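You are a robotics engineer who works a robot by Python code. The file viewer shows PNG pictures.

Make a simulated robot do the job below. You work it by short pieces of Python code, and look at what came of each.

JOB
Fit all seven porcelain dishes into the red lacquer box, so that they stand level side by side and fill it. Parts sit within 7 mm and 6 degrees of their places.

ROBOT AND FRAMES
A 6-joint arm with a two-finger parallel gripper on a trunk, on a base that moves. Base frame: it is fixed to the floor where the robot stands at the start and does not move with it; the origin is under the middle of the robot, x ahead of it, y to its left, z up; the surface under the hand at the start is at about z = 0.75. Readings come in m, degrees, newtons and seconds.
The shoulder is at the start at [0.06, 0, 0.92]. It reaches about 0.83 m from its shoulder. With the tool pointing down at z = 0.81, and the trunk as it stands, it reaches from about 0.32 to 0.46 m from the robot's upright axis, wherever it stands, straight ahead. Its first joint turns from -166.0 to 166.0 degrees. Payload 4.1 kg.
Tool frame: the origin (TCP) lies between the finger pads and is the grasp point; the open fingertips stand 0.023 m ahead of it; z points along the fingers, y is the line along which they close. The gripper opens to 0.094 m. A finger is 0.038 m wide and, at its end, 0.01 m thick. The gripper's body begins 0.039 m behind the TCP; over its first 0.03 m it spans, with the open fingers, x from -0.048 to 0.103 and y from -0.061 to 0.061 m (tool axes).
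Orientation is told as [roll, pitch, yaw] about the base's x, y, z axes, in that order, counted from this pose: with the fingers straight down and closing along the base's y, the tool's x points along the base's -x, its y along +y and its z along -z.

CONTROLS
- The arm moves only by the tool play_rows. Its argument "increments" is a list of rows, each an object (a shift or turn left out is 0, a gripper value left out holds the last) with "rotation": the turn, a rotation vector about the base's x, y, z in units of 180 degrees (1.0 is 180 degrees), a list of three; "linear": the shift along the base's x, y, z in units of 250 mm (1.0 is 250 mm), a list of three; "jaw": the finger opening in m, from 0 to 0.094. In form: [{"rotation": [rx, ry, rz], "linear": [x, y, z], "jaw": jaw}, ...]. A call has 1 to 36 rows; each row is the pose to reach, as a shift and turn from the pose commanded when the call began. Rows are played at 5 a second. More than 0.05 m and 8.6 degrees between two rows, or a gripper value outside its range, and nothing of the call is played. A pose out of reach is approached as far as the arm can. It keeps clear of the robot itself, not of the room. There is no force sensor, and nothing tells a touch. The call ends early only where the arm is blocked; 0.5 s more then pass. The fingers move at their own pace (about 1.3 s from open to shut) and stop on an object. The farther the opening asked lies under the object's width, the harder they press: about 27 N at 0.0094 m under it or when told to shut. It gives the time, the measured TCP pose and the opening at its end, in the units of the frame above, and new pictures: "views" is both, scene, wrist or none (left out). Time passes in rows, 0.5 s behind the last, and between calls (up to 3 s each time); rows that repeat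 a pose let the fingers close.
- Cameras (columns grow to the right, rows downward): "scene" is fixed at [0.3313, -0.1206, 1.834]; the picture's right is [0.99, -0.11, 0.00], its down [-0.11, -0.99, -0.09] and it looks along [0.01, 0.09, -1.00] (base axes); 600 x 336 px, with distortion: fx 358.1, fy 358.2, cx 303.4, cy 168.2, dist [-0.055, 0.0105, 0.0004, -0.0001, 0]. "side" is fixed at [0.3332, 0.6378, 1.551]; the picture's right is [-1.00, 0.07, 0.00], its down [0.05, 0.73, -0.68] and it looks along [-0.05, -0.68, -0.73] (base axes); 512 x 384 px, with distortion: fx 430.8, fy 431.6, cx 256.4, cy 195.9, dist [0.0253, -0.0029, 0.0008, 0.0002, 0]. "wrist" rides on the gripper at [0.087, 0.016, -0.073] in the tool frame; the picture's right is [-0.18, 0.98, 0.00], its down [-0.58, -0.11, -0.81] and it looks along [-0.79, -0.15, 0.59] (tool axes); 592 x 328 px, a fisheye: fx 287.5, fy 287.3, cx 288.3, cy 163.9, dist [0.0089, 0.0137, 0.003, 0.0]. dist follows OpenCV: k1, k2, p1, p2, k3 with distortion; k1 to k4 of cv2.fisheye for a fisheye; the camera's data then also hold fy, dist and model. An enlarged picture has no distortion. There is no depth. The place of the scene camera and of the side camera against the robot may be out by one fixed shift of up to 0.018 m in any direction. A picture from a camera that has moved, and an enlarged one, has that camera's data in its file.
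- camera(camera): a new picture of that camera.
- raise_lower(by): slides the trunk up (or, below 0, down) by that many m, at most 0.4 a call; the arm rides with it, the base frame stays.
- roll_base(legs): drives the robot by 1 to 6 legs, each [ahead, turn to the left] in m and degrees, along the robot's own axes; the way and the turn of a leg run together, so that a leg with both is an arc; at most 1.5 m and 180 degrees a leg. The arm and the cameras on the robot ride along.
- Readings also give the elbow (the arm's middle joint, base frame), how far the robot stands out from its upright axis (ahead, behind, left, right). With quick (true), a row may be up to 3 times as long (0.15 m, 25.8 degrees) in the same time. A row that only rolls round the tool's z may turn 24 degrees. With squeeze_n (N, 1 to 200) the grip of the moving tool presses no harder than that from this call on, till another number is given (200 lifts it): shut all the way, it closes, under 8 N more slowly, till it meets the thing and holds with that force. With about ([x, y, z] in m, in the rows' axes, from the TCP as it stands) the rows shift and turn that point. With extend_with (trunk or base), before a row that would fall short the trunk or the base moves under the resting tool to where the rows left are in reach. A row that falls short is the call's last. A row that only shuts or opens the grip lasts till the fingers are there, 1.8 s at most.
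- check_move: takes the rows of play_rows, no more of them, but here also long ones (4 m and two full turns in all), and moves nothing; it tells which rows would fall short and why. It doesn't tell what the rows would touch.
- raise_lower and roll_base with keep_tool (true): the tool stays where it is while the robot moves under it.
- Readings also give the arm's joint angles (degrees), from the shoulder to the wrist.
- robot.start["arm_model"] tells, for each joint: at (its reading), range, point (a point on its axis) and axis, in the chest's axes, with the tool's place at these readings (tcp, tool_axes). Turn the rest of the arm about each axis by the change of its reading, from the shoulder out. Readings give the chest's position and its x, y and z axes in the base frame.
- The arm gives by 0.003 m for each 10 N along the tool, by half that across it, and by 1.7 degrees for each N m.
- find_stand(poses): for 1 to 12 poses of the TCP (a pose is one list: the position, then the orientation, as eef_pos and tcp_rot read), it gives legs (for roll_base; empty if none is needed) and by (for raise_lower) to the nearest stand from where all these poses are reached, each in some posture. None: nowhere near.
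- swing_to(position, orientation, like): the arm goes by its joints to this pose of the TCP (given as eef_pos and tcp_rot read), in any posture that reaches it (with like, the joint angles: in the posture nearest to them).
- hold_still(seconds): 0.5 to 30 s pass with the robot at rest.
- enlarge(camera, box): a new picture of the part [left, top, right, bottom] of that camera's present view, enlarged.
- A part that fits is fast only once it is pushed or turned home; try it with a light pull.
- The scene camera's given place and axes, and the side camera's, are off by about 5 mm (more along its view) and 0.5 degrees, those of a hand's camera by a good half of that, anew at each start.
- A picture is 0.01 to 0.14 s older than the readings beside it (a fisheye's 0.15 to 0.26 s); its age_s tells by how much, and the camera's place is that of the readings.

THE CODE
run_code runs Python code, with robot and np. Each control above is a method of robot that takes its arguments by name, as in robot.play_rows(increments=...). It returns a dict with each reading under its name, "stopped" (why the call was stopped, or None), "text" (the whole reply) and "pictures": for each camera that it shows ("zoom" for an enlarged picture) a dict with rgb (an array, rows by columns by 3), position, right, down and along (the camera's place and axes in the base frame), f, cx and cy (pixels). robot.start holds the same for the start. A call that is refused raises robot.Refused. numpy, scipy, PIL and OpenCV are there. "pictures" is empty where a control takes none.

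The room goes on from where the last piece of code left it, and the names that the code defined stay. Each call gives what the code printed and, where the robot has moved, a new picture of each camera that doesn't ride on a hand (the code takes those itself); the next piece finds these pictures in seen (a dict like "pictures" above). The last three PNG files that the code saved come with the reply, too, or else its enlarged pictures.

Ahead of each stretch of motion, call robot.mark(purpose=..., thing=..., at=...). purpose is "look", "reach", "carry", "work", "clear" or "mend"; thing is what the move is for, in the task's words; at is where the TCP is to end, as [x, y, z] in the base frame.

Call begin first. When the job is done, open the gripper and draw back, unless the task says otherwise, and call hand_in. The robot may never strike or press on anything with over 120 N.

Request:
begin()

```text
The code runs in /workdir/runs/start0.
time: 0.0
eef_pos: [0.2889, -0.3269, 1.0978]
tcp_rot: [0.0, 0.0, 0.0]
finger_gap: 0.0939
joint angles: [54.9, 5.2, 0.0, 82.9, 0.0, 91.9, -54.9]
elbow: [0.0975, -0.0521, 1.2292]
trunk travel left (down, up): [-0.35, 0.24]
robot x, y, heading: [0.0003, -0.0005, -0.1]
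stands out: [0.342, 0.255, 0.275, 0.388]
chest position: [-0.0006, 0.0008, 0.9201]
chest axes: [[1.0, 0.0, 0.0], [0.0, 1.0, 0.0], [0.0, 0.0, 1.0]]
at 0 s; pictures: scene, side
```

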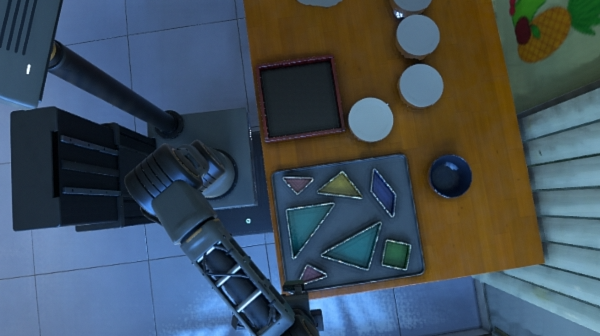

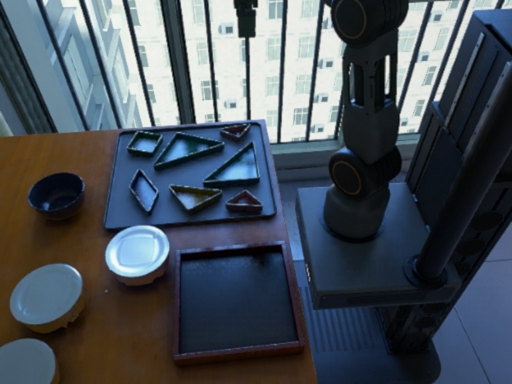

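```python
import numpy as np, cv2
from PIL import Image
print({k:(v if k!='pictures' else list(v.keys())) for k,v in robot.start.items()})
for n,p in robot.start['pictures'].items():
    print(n,{k:v for k,v in p.items() if k!='rgb'})
z1=robot.enlarge(camera='scene',box=[265,145,435,300])
z2=robot.enlarge(camera='scene',box=[245,45,360,150])
for z in (z1,z2):
    p=z['pictures']['zoom']; print(p['rgb'].shape,{k:v for k,v in p.items() if k!='rgb'})
```

```text
{'stopped': None, 'text': 'time: 0.0\neef_pos: [0.2889, -0.3269, 1.0978]\ntcp_rot: [0.0, 0.0, 0.0]\nfinger_gap: 0.0939\njoint angles: [54.9, 5.2, 0.0, 82.9, 0.0, 91.9, -54.9]\nelbow: [0.0975, -0.0521, 1.2292]\ntrunk travel left (down, up): [-0.35, 0.24]\nrobot x, y, heading: [0.0003, -0.0005, -0.1]\nstands out: [0.342, 0.255, 0.275, 0.388]\nchest position: [-0.0006, 0.0008, 0.9201]\nchest axes: [[1.0, 0.0, 0.0], [0.0, 1.0, 0.0], [0.0, 0.0, 1.0]]', 'time': 0.0, 'eef_pos': [0.2889, -0.3269, 1.0978], 'tcp_rot': [0.0, 0.0, 0.0], 'finger_gap': 0.0939, 'joint angles': [54.9, 5.2, 0.0, 82.9, 0.0, 91.9, -54.9], 'elbow': [0.0975, -0.0521, 1.2292], 'trunk travel left (down, up)': [-0.35, 0.24], 'robot x, y, heading': [0.0003, -0.0005, -0.1], 'stands out': [0.342, 0.255, 0.275, 0.388], 'chest position': [-0.0006, 0.0008, 0.9201], 'chest axes': [[1.0, 0.0, 0.0], [0.0, 1.0, 0.0], [0.0, 0.0, 1.0]], 'pictures': ['scene', 'wrist', 'side'], 'arm_model': {'at': [54.9, 5.24, 0.0, 82.87, 0.0, 91.89, -54.9], 'range': [[-164.0, 164.0], [-84.0, 118.0], [0.0, 0.0], [2.0, 147.0], [-164.0, 164.0], [-115.0, 115.0], [-172.0, 172.0]], 'point': [[0.06, 0.0, -0.1608], [0.06, 0.0, 0.0001], [0.0649, -0.007, 0.0933], [0.0972, -0.0528, 0.3076], [0.1584, -0.14, 0.3474], [0.2901, -0.3273, 0.3549], [0.2901, -0.3273, 0.2849]], 'axis': [[0.0, 0.0, -1.0],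 [0.8181, 0.575, 0.0], [0.0, 0.0, 0.0], [0.8181, 0.575, 0.0], [0.5747, -0.8177, 0.0329], [0.8181, 0.575, -0.0001], [-0.0001, -0.0001, -1.0]], 'slides': [False, False, False, False, False, False, False], 'tcp': [0.2901, -0.3273, 0.1779], 'tool_axes': [[-1.0, 0.0, 0.0001], [0.0, 1.0, -0.0001], [-0.0001, -0.0001, -1.0]]}}
scene {'position': array([ 0.3313, -0.1206,  1.834 ]), 'right': array([ 0.9941, -0.1088,  0.    ]), 'down': array([-0.1084, -0.9902, -0.0879]), 'along': array([ 0.0096,  0.0873, -0.9961]), 'f': 358.1, 'cx': 303.4, 'cy': 168.2, 'fy': 358.2, 'dist': array([-0.055 ,  0.0105,  0.0004, -0.0001,  0.    ]), 'model': 'radial', 'age_s': 0.11}
wrist {'position': array([ 0.2038, -0.3103,  1.1712]), 'right': array([ 1.838e-01,  9.829e-01, -2.000e-04]), 'down': array([ 0.5819, -0.1087,  0.8059]), 'along': array([ 0.7922, -0.1483, -0.592 ]), 'f': 287.5, 'cx': 288.3, 'cy': 163.9, 'fy': 287.3, 'dist': array([0.0089, 0.0137, 0.003 , 0.    ]), 'model': 'fisheye', 'age_s': 0.235}
side {'position': array([0.3332, 0.6378, 1.551 ]), 'right': array([-0.9973,  0.0738,  0.    ]), 'down': array([ 0.0542,  0.7322, -0.6789]), 'along': array([-0.0501, -0.677 , -0.7342]), 'f': 430.8, 'cx': 256.4, 'cy': 195.9, 'fy': 431.6, 'dist': array([ 0.0253, -0.0029,  0.0008,  0.0002,  0.    ]), 'model': 'radial', 'age_s': 0.114}
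(332, 600, 3) {'position': array([ 0.3313, -0.1206,  1.834 ]), 'right': array([ 0.9941, -0.1088,  0.    ]), 'down': array([-0.1084, -0.9902, -0.0879]), 'along': array([ 0.0096,  0.0873, -0.9961]), 'f': 757.1, 'cx': 199.7, 'cy': 49.4, 'age_s': 0.11}
(332, 600, 3) {'position': array([ 0.3313, -0.1206,  1.834 ]), 'right': array([ 0.9941, -0.1088,  0.    ]), 'down': array([-0.1084, -0.9902, -0.0879]), 'along': array([ 0.0096,  0.0873, -0.9961]), 'f': 1122.0, 'cx': 302.7, 'cy': 388.9, 'age_s': 0.11}
at 0 s; pictures: 002_zoom.png, 003_zoom.png
```

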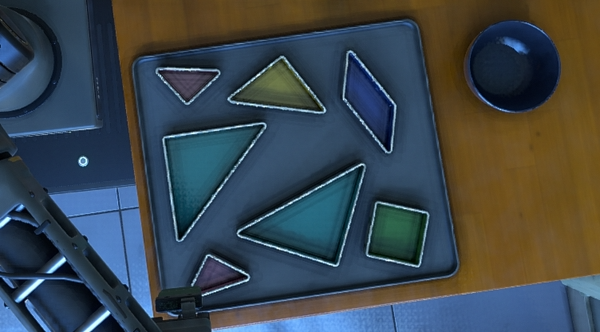

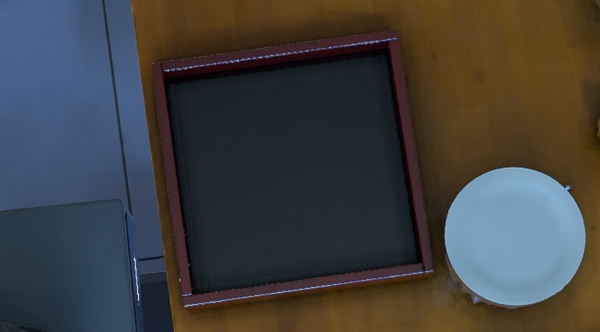

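```python
P={}
def zoom(cam,box,name=None):
    r=robot.enlarge(camera=cam,box=box); p=r['pictures']['zoom']
    if name: P[name]=p
    return p
def save(p,fn,s=1,gain=1.0):
    im=p['rgb'] if isinstance(p,dict) else p
    im=np.clip(255*(im/255.)**(1/gain),0,255).astype(np.uint8)
    if s!=1: im=cv2.resize(im,None,fx=s,fy=s,interpolation=cv2.INTER_CUBIC)
    Image.fromarray(im).save(fn)
P['start_scene']=robot.start['pictures']['scene'];P['start_side']=robot.start['pictures']['side'];P['start_wrist']=robot.start['pictures']['wrist']
a=zoom('side',[100,110,280,245],'side_tray')
b=zoom('side',[155,235,325,365],'side_box')
print(a['rgb'].shape)
save(a,'a.png',2,1.4);save(b,'b.png',2,1.4);save(P['start_wrist'],'c.png',2,1.2)
```

```text
(384, 512, 3)
at 0 s; pictures: a.png, b.png, c.png
```

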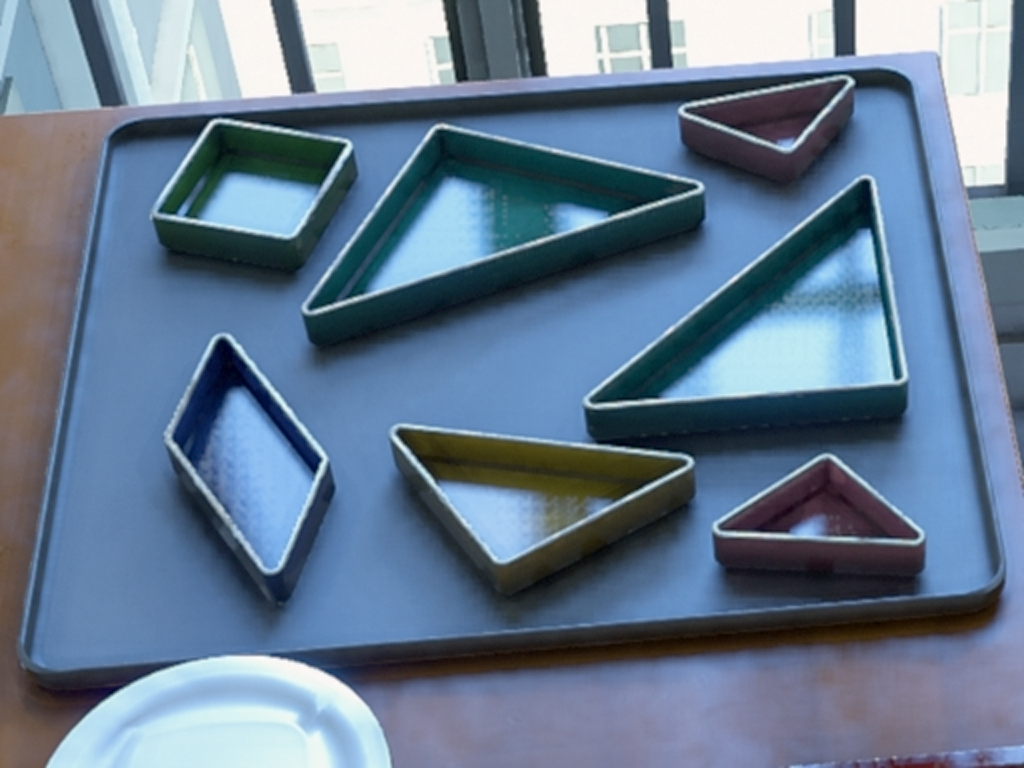

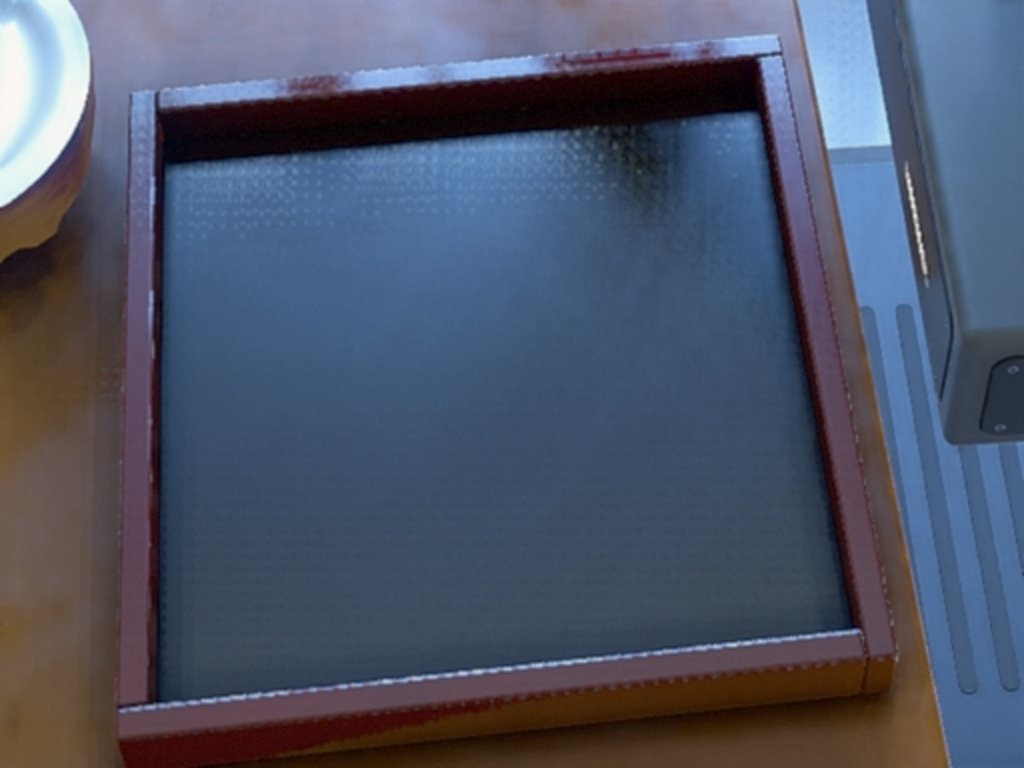

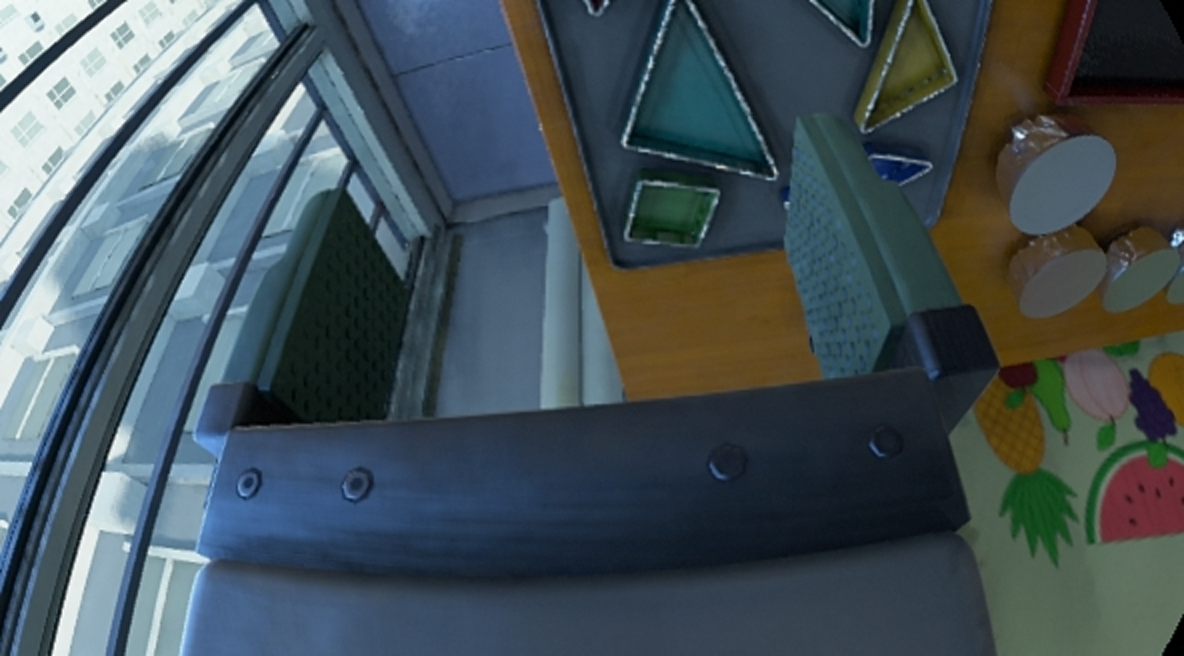

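```python
a=zoom('scene',[275,160,375,216],'sc_a')
b=zoom('scene',[330,160,430,225],'sc_b')
c=zoom('scene',[275,195,375,265],'sc_c')
d=zoom('scene',[315,215,420,275],'sc_d')
e=zoom('scene',[270,240,370,296],'sc_e')
save(np.vstack([a['rgb'],b['rgb']]),'a.png',2,1.2);save(np.vstack([c['rgb'],d['rgb']]),'b.png',2,1.2);save(e,'c.png',2,1.2)
for n in 'abcde': print(n,P['sc_'+n]['f'],P['sc_'+n]['cx'],P['sc_'+n]['cy'])
```

```text
a 2117.0 171.5 48.6
b 1813.0 -90.7 41.9
c 1684.5 197.6 -126.2
d 1946.5 -51.8 -254.5
e 2088.6 202.2 -419.5
at 0 s; pictures: a.png, b.png, c.png
```

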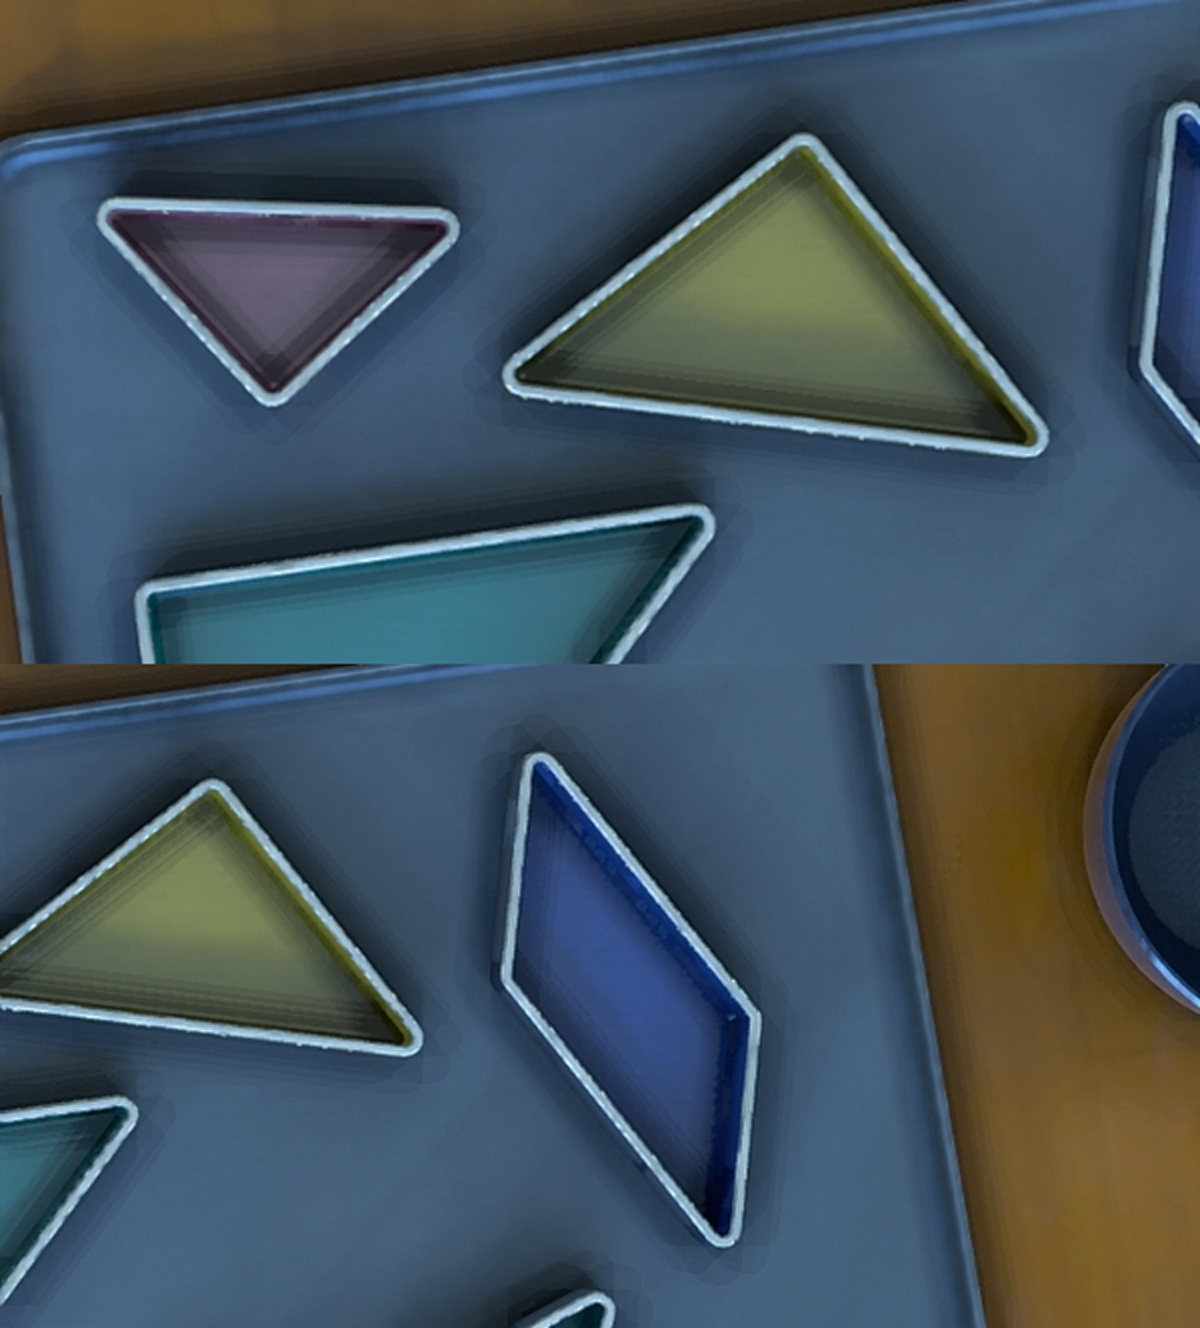

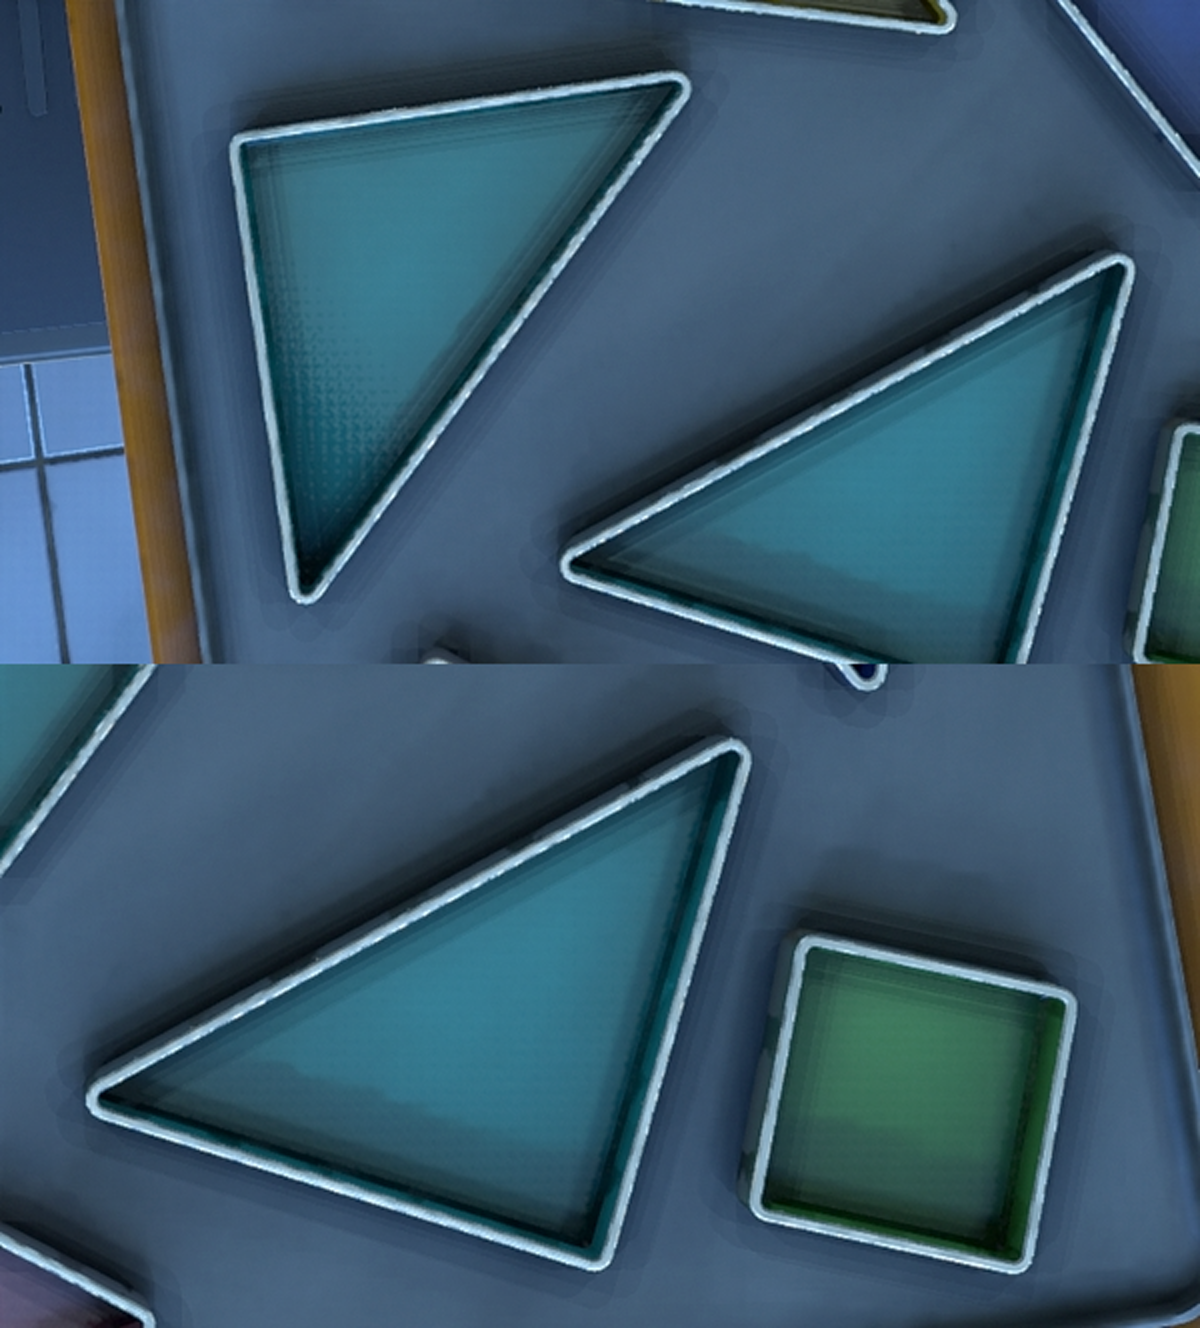

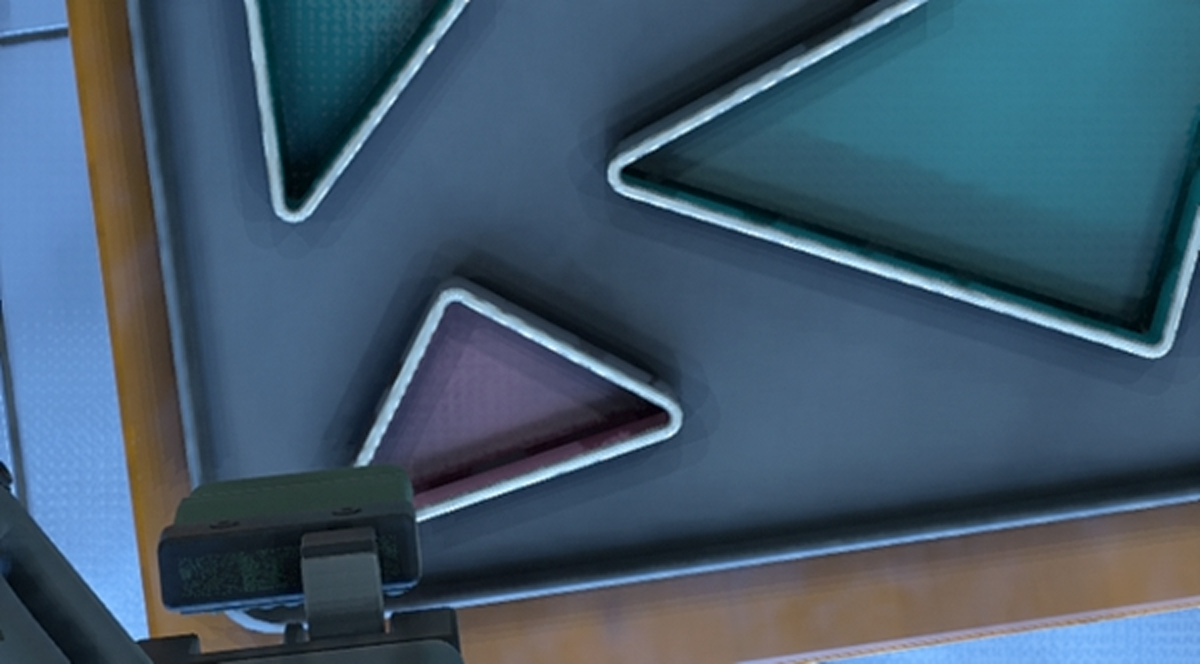

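```python
from scipy.ndimage import map_coordinates, gaussian_filter
from scipy.optimize import least_squares
from scipy.spatial.transform import Rotation as Rot
np.set_printoptions(precision=4,suppress=True,linewidth=160)
def camR(p):
    M=np.array([p['right'],p['down'],p['along']],float)
    U,_,Vt=np.linalg.svd(M); return U@Vt
def proj(p,X):
    X=np.atleast_2d(X); c=(X-p['position'])@camR(p).T
    fx=p['f'];fy=p.get('fy',fx); m=p.get('model')
    if m=='fisheye':
        r=np.hypot(c[:,0],c[:,1]); th=np.arctan2(r,c[:,2]); k=p['dist']
        td=th*(1+k[0]*th**2+k[1]*th**4+k[2]*th**6+k[3]*th**8)
        x=c[:,0]/r*td;y=c[:,1]/r*td
    else:
        x=c[:,0]/c[:,2];y=c[:,1]/c[:,2]
        if m=='radial':
            k1,k2,p1,p2,k3=p['dist'];r2=x*x+y*y;g=1+k1*r2+k2*r2**2+k3*r2**3
            x,y=x*g+2*p1*x*y+p2*(r2+2*x*x),y*g+p1*(r2+2*y*y)+2*p2*x*y
    return np.c_[fx*x+p['cx'],fy*y+p['cy']]
def ray(p,uv):
    uv=np.atleast_2d(np.array(uv,float));fx=p['f'];fy=p.get('fy',fx); m=p.get('model')
    x=(uv[:,0]-p['cx'])/fx;y=(uv[:,1]-p['cy'])/fy
    if m=='fisheye':
        td=np.hypot(x,y);th=td.copy();k=p['dist']
        for _ in range(20): th=td/(1+k[0]*th**2+k[1]*th**4+k[2]*th**6+k[3]*th**8)
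        d=np.c_[x/td*np.sin(th),y/td*np.sin(th),np.cos(th)]
    else:
        if m=='radial':
            K=np.array([[fx,0,p['cx']],[0,fy,p['cy']],[0,0,1]])
            q=cv2.undistortPoints(uv.reshape(-1,1,2),K,np.array(p['dist'])).reshape(-1,2);x,y=q.T
        d=np.c_[x,y,np.ones(len(x))]
    d=d@camR(p); return d/np.linalg.norm(d,axis=1)[:,None]
def back(p,uv,z):
    d=ray(p,uv); t=(z-p['position'][2])/d[:,2]; return p['position']+d*t[:,None]
def tri(obs):
    A=np.zeros((3,3));b=np.zeros(3)
    for p,uv in obs:
        d=ray(p,uv)[0];M=np.eye(3)-np.outer(d,d);A+=M;b+=M@p['position']
    X=np.linalg.solve(A,b)
    return X,[np.linalg.norm(np.cross(X-p['position'],ray(p,uv)[0])) for p,uv in obs]
def ridge_line(p,a,b,w=5,t0=.15,t1=.85,n=40,hw=None):
    im=p['rgb'].astype(float); g=gaussian_filter(im[...,0]*0.6+im.min(2)*0.4,0.7)
    a=np.array(a,float);b=np.array(b,float)
    for it in range(3):
        d=(b-a)/np.linalg.norm(b-a);nn=np.array([-d[1],d[0]]);pts=[];ws=[]
        s=np.arange(-w,w+.01,.25)
        for t in np.linspace(t0,t1,n):
            c=a+(b-a)*t; q=c+s[:,None]*nn
            if q.min()<0 or q[:,0].max()>im.shape[1]-1 or q[:,1].max()>im.shape[0]-1: continue
            v=map_coordinates(g,[q[:,1],q[:,0]],order=1)
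            i=v.argmax()
            lo=max(v[:i+1].min(),v[i:].min())
            if v[i]-lo<15: continue
            th=(v[i]+lo)/2; l=i;r=i
            while l>0 and v[l]>th:l-=1
            while r<len(v)-1 and v[r]>th:r+=1
            sl=s[l]+(th-v[l])/(v[l+1]-v[l]+1e-9)*.25; sr=s[r]-(th-v[r])/(v[r-1]-v[r]+1e-9)*.25
            pts.append(c+nn*(sl+sr)/2);ws.append(sr-sl)
        pts=np.array(pts)
        if len(pts)<4: return None
        L=cv2.fitLine(pts.astype(np.float32),cv2.DIST_HUBER,0.3,0.001,0.001).ravel()
        d=L[:2].astype(float);c=L[2:].astype(float)
        a=c+d*((a-c)@d);b=c+d*((b-c)@d)
    res=(pts-c)@np.array([-d[1],d[0]])
    return dict(a=a,b=b,pts=pts,w=np.median(ws),sd=res.std())
def inter(l1,l2):
    h=lambda q:np.r_[q,1]
    x=np.cross(np.cross(h(l1['a']),h(l1['b'])),np.cross(h(l2['a']),h(l2['b'])));return x[:2]/x[2]
def fitpoly(p,C,w=7,rng=None):
    n=len(C);Ls=[ridge_line(p,C[i],C[(i+1)%n],w,*( rng.get(i,(.15,.85)) if rng else (.15,.85))) for i in range(n)]
    return np.array([inter(Ls[i-1],Ls[i]) for i in range(n)]),Ls
init={'S1':('sc_a',np.array([[272,404],[98,205],[464,215]])/2),
'M':('sc_a',np.array([[805,135],[500,388],[1052,452]])/2),
'P':('sc_b',np.array([[531,750-664],[505,980-664],[733,1255-664],[755,1020-664]])/2),
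'L1':('sc_c',np.array([[235,140],[299,610],[695,75]])/2),
'L2':('sc_d',np.array([[603,1268-664],[750,733-664],[80,1102-664]])/2),
'Q':('sc_d',np.array([[803,936-664],[754,1214-664],[1024,1269-664],[1072,994-664]])/2),
'S2':('sc_e',np.array([[451,290],[319,555],[690,422]])/2)}
SC={}
for k,(pn,C) in init.items():
    p=P[pn];C2,Ls=fitpoly(p,C,rng={0:(.1,.6),1:(.35,.85)} if k=='S2' else None)
    SC[k]=(pn,C2,Ls)
    X=back(p,C2,0.78)
    print(k,X[:,:2].round(4).tolist(),'sides',np.linalg.norm(X-np.roll(X,-1,0),axis=1)*1000,'w',[round(l['w']/p['f']*1060,2) for l in Ls],[round(l['sd'],2) for l in Ls])
```

```text
S1 [[0.315, -0.1029], [0.2737, -0.0472], [0.3709, -0.061]] sides [69.3983 98.2072 69.8172] w [np.float64(2.63), np.float64(2.69), np.float64(2.8)] [np.float64(0.17), np.float64(0.16), np.float64(0.13)]
M [[0.455, -0.0498], [0.3684, -0.1034], [0.5091, -0.1363]] sides [101.8168 144.5103 102.0368] w [np.float64(2.52), np.float64(2.7), np.float64(2.84)] [np.float64(0.15), np.float64(0.16), np.float64(0.15)]
P [[0.548, -0.0473], [0.5322, -0.1171], [0.587, -0.2053], [0.6029, -0.1354]] sides [ 71.5412 103.8897  71.7132 103.8083] w [np.float64(2.73), np.float64(2.88), np.float64(2.66), np.float64(3.01)] [np.float64(0.16), np.float64(0.12), np.float64(0.14), np.float64(0.11)]
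L1 [[0.2775, -0.1438], [0.2823, -0.292], [0.4254, -0.1389]] sides [148.2479 209.5194 147.9921] w [np.float64(2.85), np.float64(2.64), np.float64(2.75)] [np.float64(0.11), np.float64(0.16), np.float64(0.2)]
L2 [[0.4954, -0.3433], [0.5535, -0.2069], [0.3589, -0.285]] sides [148.196  209.5997 148.3813] w [np.float64(2.7), np.float64(2.62), np.float64(2.53)] [np.float64(0.14), np.float64(0.19), np.float64(0.14)]
Q [[0.5594, -0.2631], [0.5364, -0.333], [0.6064, -0.3561], [0.6291, -0.286]] sides [73.5562 73.7303 73.6636 73.3601] w [np.float64(2.98), np.float64(2.65), np.float64(2.61), np.float64(2.76)] [np.float64(0.15), np.float64(0.11), np.float64(0.15), np.float64(0.06)]
S2 [[0.3213, -0.308], [0.2833, -0.3669], [0.3803, -0.3462]] sides [70.0705 99.1862 70.2434] w [np.float64(3.05), np.float64(2.18), np.float64(2.42)] [np.float64(0.15), np.float64(0.13), np.float64(0.23)]
at 0 s; pictures: none, as the robot has not moved
```

```python
side0=P['start_side'];scene0=P['start_scene']
def zoom_at(cam,X,name=None,halfw=None):
    p0=side0 if cam=='side' else scene0
    uv=proj(p0,X);lo=uv.min(0);hi=uv.max(0);c=(lo+hi)/2
    W,H=(512,384) if cam=='side' else (600,336)
    s=max((hi[0]-lo[0]+14)/W,(hi[1]-lo[1]+14)/H,1/6)
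    w=W*s/2;h=H*s/2
    c[0]=np.clip(c[0],w,W-w);c[1]=np.clip(c[1],h,H-h)
    return zoom(cam,[int(c[0]-w),int(c[1]-h),int(np.ceil(min(W,c[0]+w))),int(np.ceil(min(H,c[1]+h)))],name)
def draw(p,polys,s=2,gain=1.2,cols=None):
    im=np.clip(255*(p['rgb']/255.)**(1/gain),0,255).astype(np.uint8)
    im=cv2.resize(im,None,fx=s,fy=s,interpolation=cv2.INTER_CUBIC)
    for i,X in enumerate(polys):
        X=np.array(X)
        if X.shape[1]==3:
            X=np.vstack([np.linspace(X[j],X[(j+1)%len(X)],12) for j in range(len(X))]);uv=proj(p,X)
        else: uv=X
        cv2.polylines(im,[np.round(((uv+.5)*s-.5)*16).astype(np.int32)],True,(cols[i] if cols else (255,0,0)),1,cv2.LINE_AA,4)
    return im
ims=[]
for k in SC:
    X=back(P[SC[k][0]],SC[k][1],0.78)
    p=zoom_at('side',X,'sd_'+k); ims.append(draw(p,[X],1))
ims.append(np.zeros_like(ims[0]))
Image.fromarray(np.vstack([np.hstack(ims[i:i+2]) for i in (0,2,4,6)])).save('a.png')
```

```text
at 0 s; pictures: a.png
```

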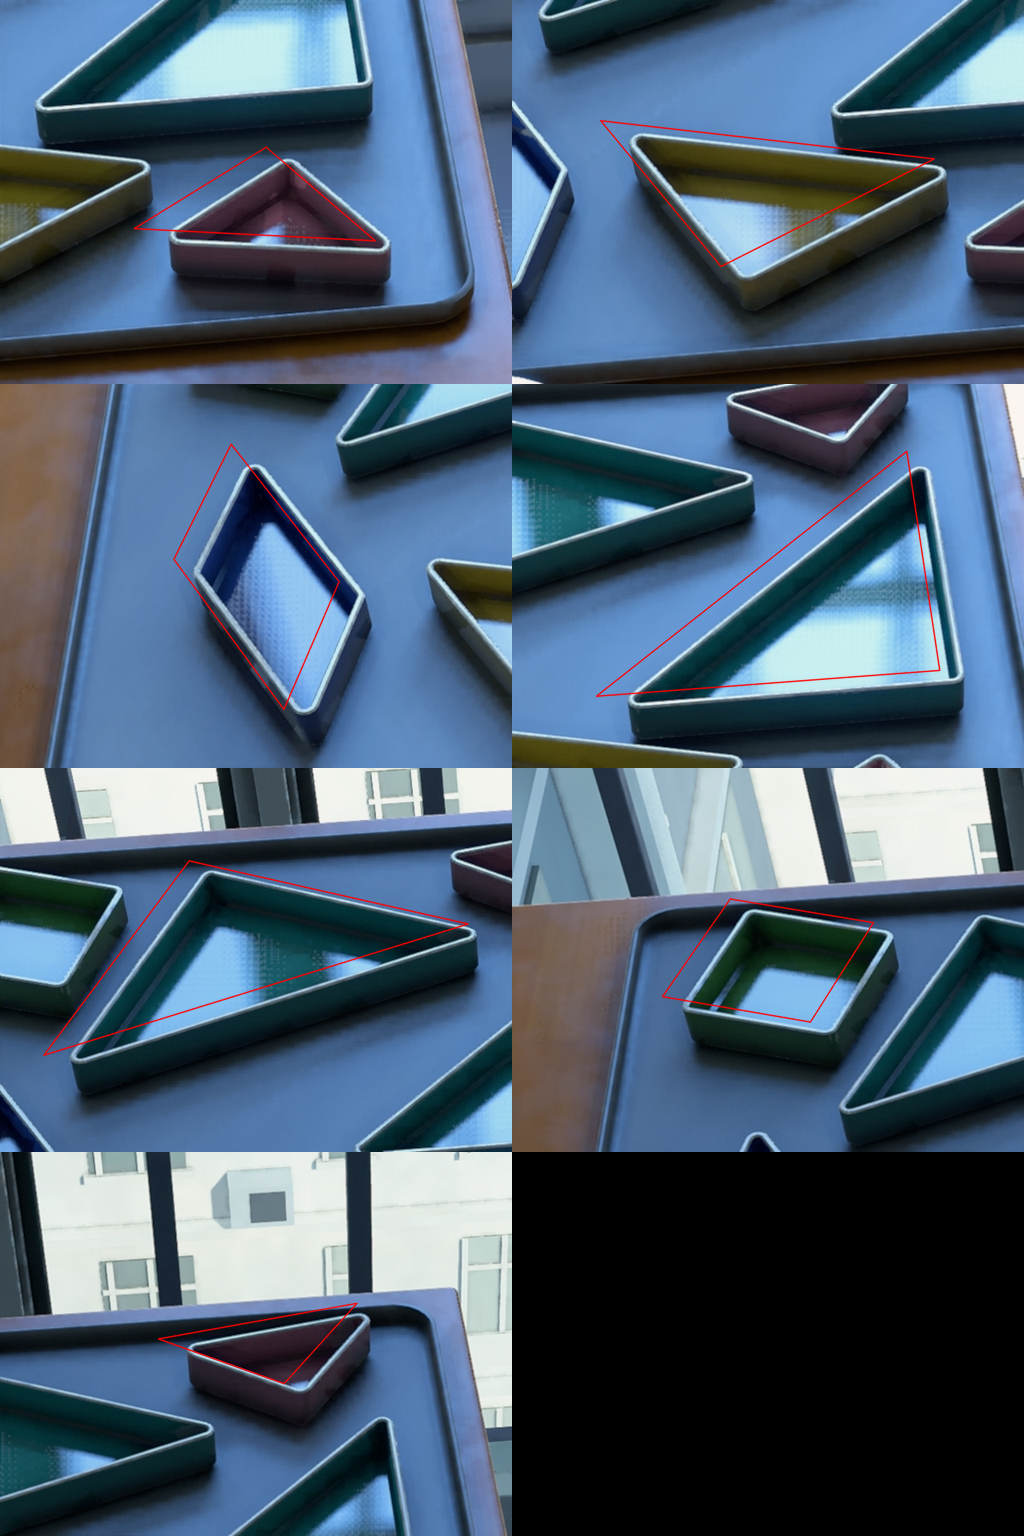

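```python
def best_shift(p,uv,R=40,step=1):
    im=p['rgb'].astype(float); g=im[...,0]*0.6+im.min(2)*0.4; g=gaussian_filter(g,1.)-gaussian_filter(g,4)
    pts=np.vstack([np.linspace(uv[j],uv[(j+1)%len(uv)],30)[4:-4] for j in range(len(uv))])
    best=(-1e9,None)
    for dx in np.arange(-R,R+1,step):
        for dy in np.arange(-R,R+1,step):
            v=map_coordinates(g,[pts[:,1]+dy,pts[:,0]+dx],order=1).clip(-30,30).sum()
            if v>best[0]:best=(v,np.array([dx,dy]))
    return best[1]
SD={};ims=[]
for k in SC:
    p=P['sd_'+k];X=back(P[SC[k][0]],SC[k][1],0.78);uv=proj(p,X);sh=best_shift(p,uv,32)
    C2,Ls=fitpoly(p,uv+sh,w=5);SD[k]=('sd_'+k,C2,Ls)
    print(k,sh,[round(l['sd'],2) for l in Ls])
    for i in range(len(C2)): 
        Xx,e=tri([(P[SC[k][0]],SC[k][1][i]),(p,C2[i])]);print('   ',Xx,np.array(e))
    ims.append(draw(p,[C2],1))
ims.append(np.zeros_like(ims[0]))
Image.fromarray(np.vstack([np.hstack(ims[i:i+2]) for i in (0,2,4,6)])).save('a.png')
w1=zoom('wrist',[280,0,420,130],'w0a');w2=zoom('wrist',[400,0,592,110],'w0b')
print({k:v for k,v in w1.items() if k!='rgb'})
polys=[back(P[SC[k][0]],SC[k][1],0.775) for k in SC]
Image.fromarray(np.vstack([draw(w1,polys),draw(w2,polys)])).save('b.png')
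```

```text
S1 [23 10] [np.float64(0.11), np.float64(0.37), np.float64(0.07)]
    [ 0.3103 -0.1027  0.7734] [0.0046 0.0046]
    [ 0.2682 -0.0465  0.7733] [0.0051 0.0051]
    [ 0.3664 -0.0606  0.7729] [0.0047 0.0047]
M [23 12] [np.float64(0.08), np.float64(0.1), np.float64(0.26)]
    [ 0.451  -0.0495  0.7727] [0.0048 0.0048]
    [ 0.3639 -0.1033  0.7731] [0.0047 0.0047]
    [ 0.5057 -0.1366  0.7726] [0.0046 0.0046]
P [22 12] [np.float64(0.11), np.float64(0.1), np.float64(0.16), np.float64(0.21)]
    [ 0.5448 -0.0471  0.7727] [0.0046 0.0046]
    [ 0.5289 -0.1173  0.7723] [0.0047 0.0047]
    [ 0.5842 -0.2062  0.7722] [0.0046 0.0046]
    [ 0.6002 -0.1358  0.7721] [0.0046 0.0046]
L1 [21  9] [np.float64(0.13), np.float64(0.05), np.float64(0.22)]
    [ 0.2725 -0.1438  0.7743] [0.0047 0.0047]
    [ 0.2776 -0.2929  0.7736] [0.0044 0.0044]
    [ 0.4214 -0.1391  0.7733] [0.0046 0.0046]
L2 [20  9] [np.float64(0.13), np.float64(0.4), np.float64(0.04)]
    [ 0.4921 -0.3448  0.7729] [0.0044 0.0044]
    [ 0.5499 -0.2077  0.7734] [0.0048 0.0048]
    [ 0.3546 -0.286   0.7733] [0.0045 0.0045]
Q [19 11] [np.float64(0.32), np.float64(0.06), np.float64(0.15), np.float64(0.12)]
    [ 0.5563 -0.2642  0.7733] [0.0044 0.0044]
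    [ 0.533  -0.3346  0.7725] [0.0048 0.0048]
    [ 0.6038 -0.3579  0.7722] [0.0045 0.0045]
    [ 0.6265 -0.2874  0.7724] [0.0046 0.0046]
S2 [17  9] [np.float64(0.11), np.float64(0.04), np.float64(0.07)]
    [ 0.3169 -0.3091  0.7735] [0.0044 0.0044]
    [ 0.2786 -0.3684  0.7734] [0.0043 0.0043]
    [ 0.3762 -0.3476  0.7733] [0.0044 0.0044]
{'position': array([ 0.2038, -0.3103,  1.1712]), 'right': array([ 0.1838,  0.9829, -0.0002]), 'down': array([ 0.5819, -0.1087,  0.8059]), 'along': array([ 0.7922, -0.1483, -0.592 ]), 'f': 1008.4, 'cx': 32.2, 'cy': 704.0, 'age_s': 0.235}
at 0 s; pictures: a.png
```

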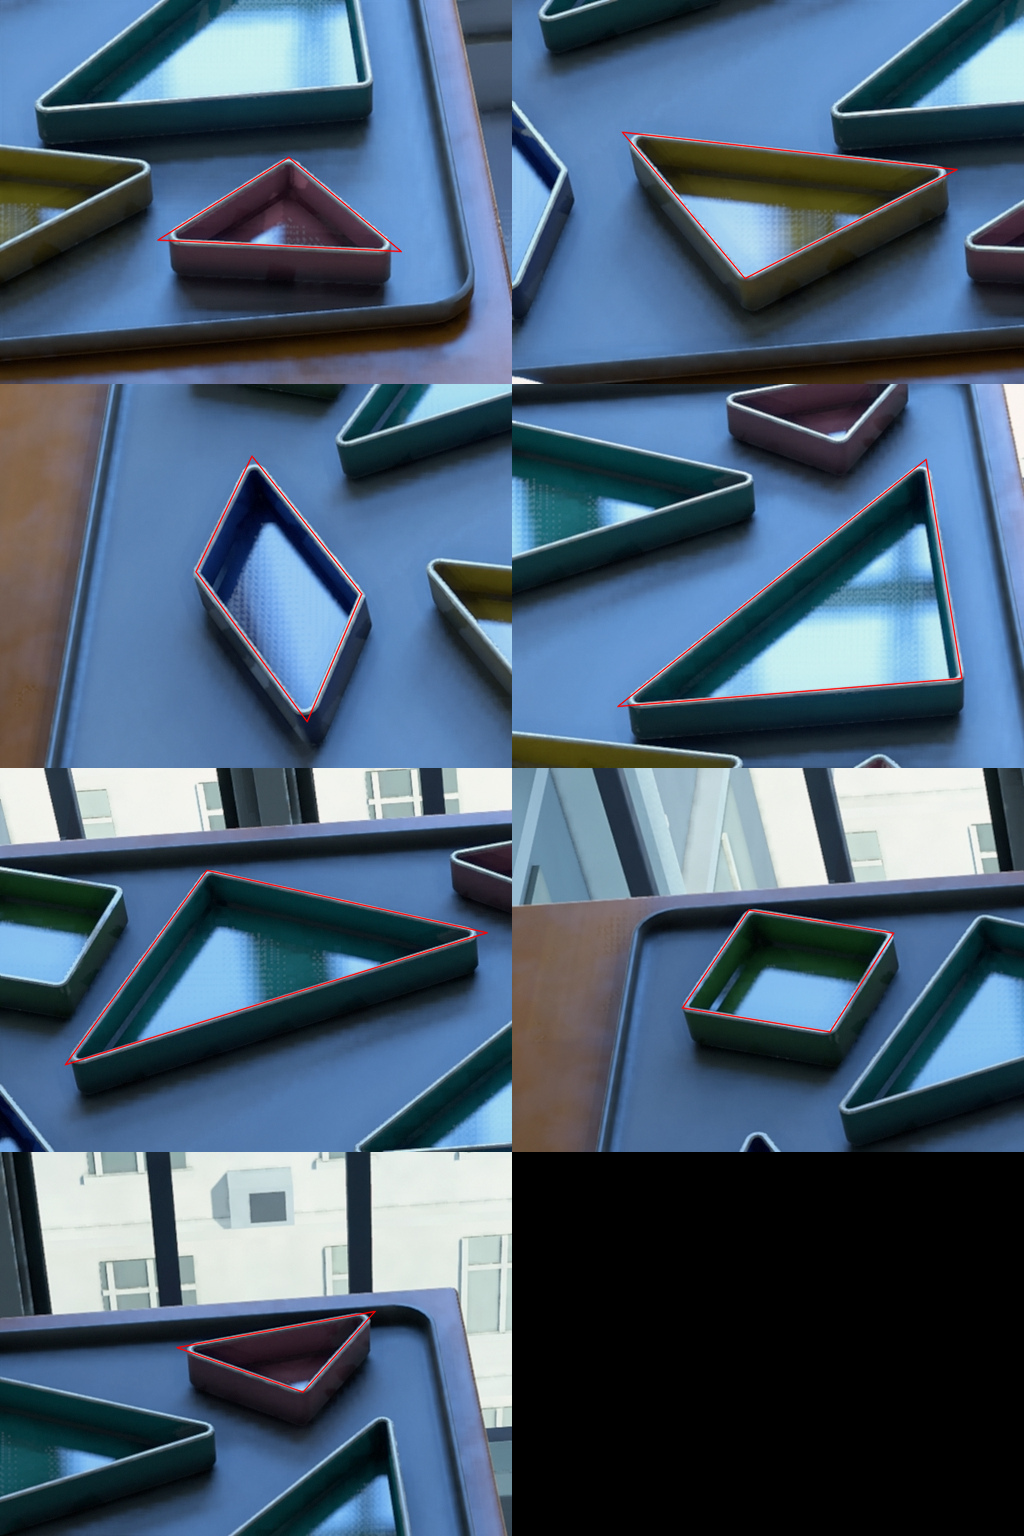

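View /workdir/runs/start0/b.png

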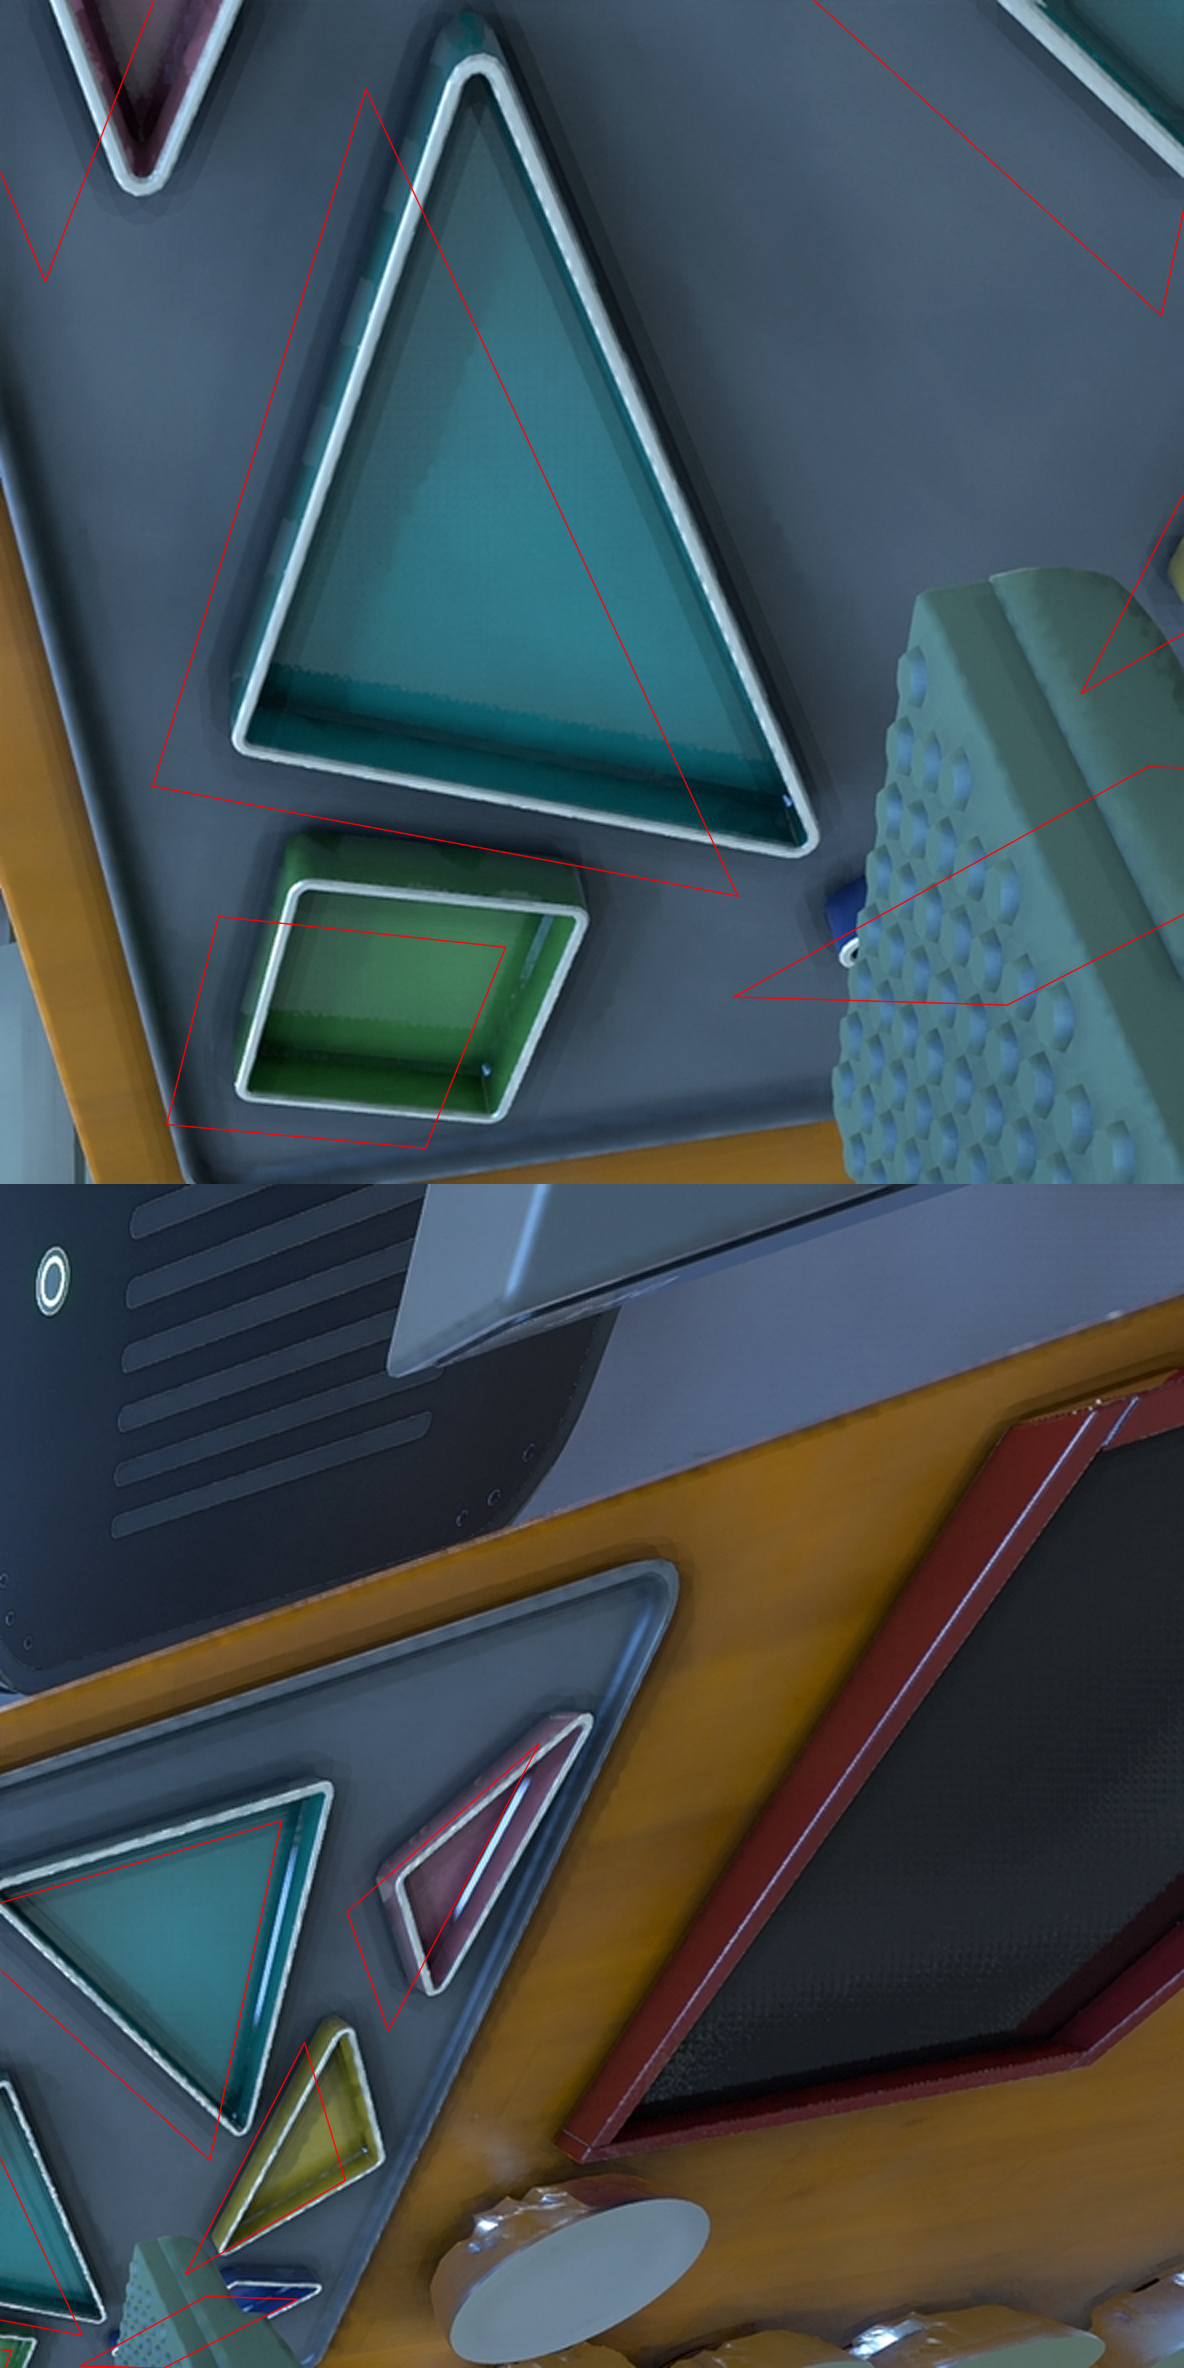

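```python
a=zoom('scene',[250,50,350,106],'bx_a');b=zoom('scene',[250,92,350,148],'bx_b')
Image.fromarray(np.vstack([draw(a,[],2,1.8),draw(b,[],2,1.8)])).save('a.png')
c=zoom('side',[165,235,250,299],'bs_a');d=zoom('side',[225,232,310,296],'bs_b');e=zoom('side',[162,310,247,374],'bs_c');f=zoom('side',[232,305,317,369],'bs_d')
Image.fromarray(np.hstack([draw(c,[],2,1.8),draw(d,[],2,1.8)])).save('b.png')
Image.fromarray(np.hstack([draw(e,[],2,1.8),draw(f,[],2,1.8)])).save('c.png')
```

```text
at 0 s; pictures: a.png
```

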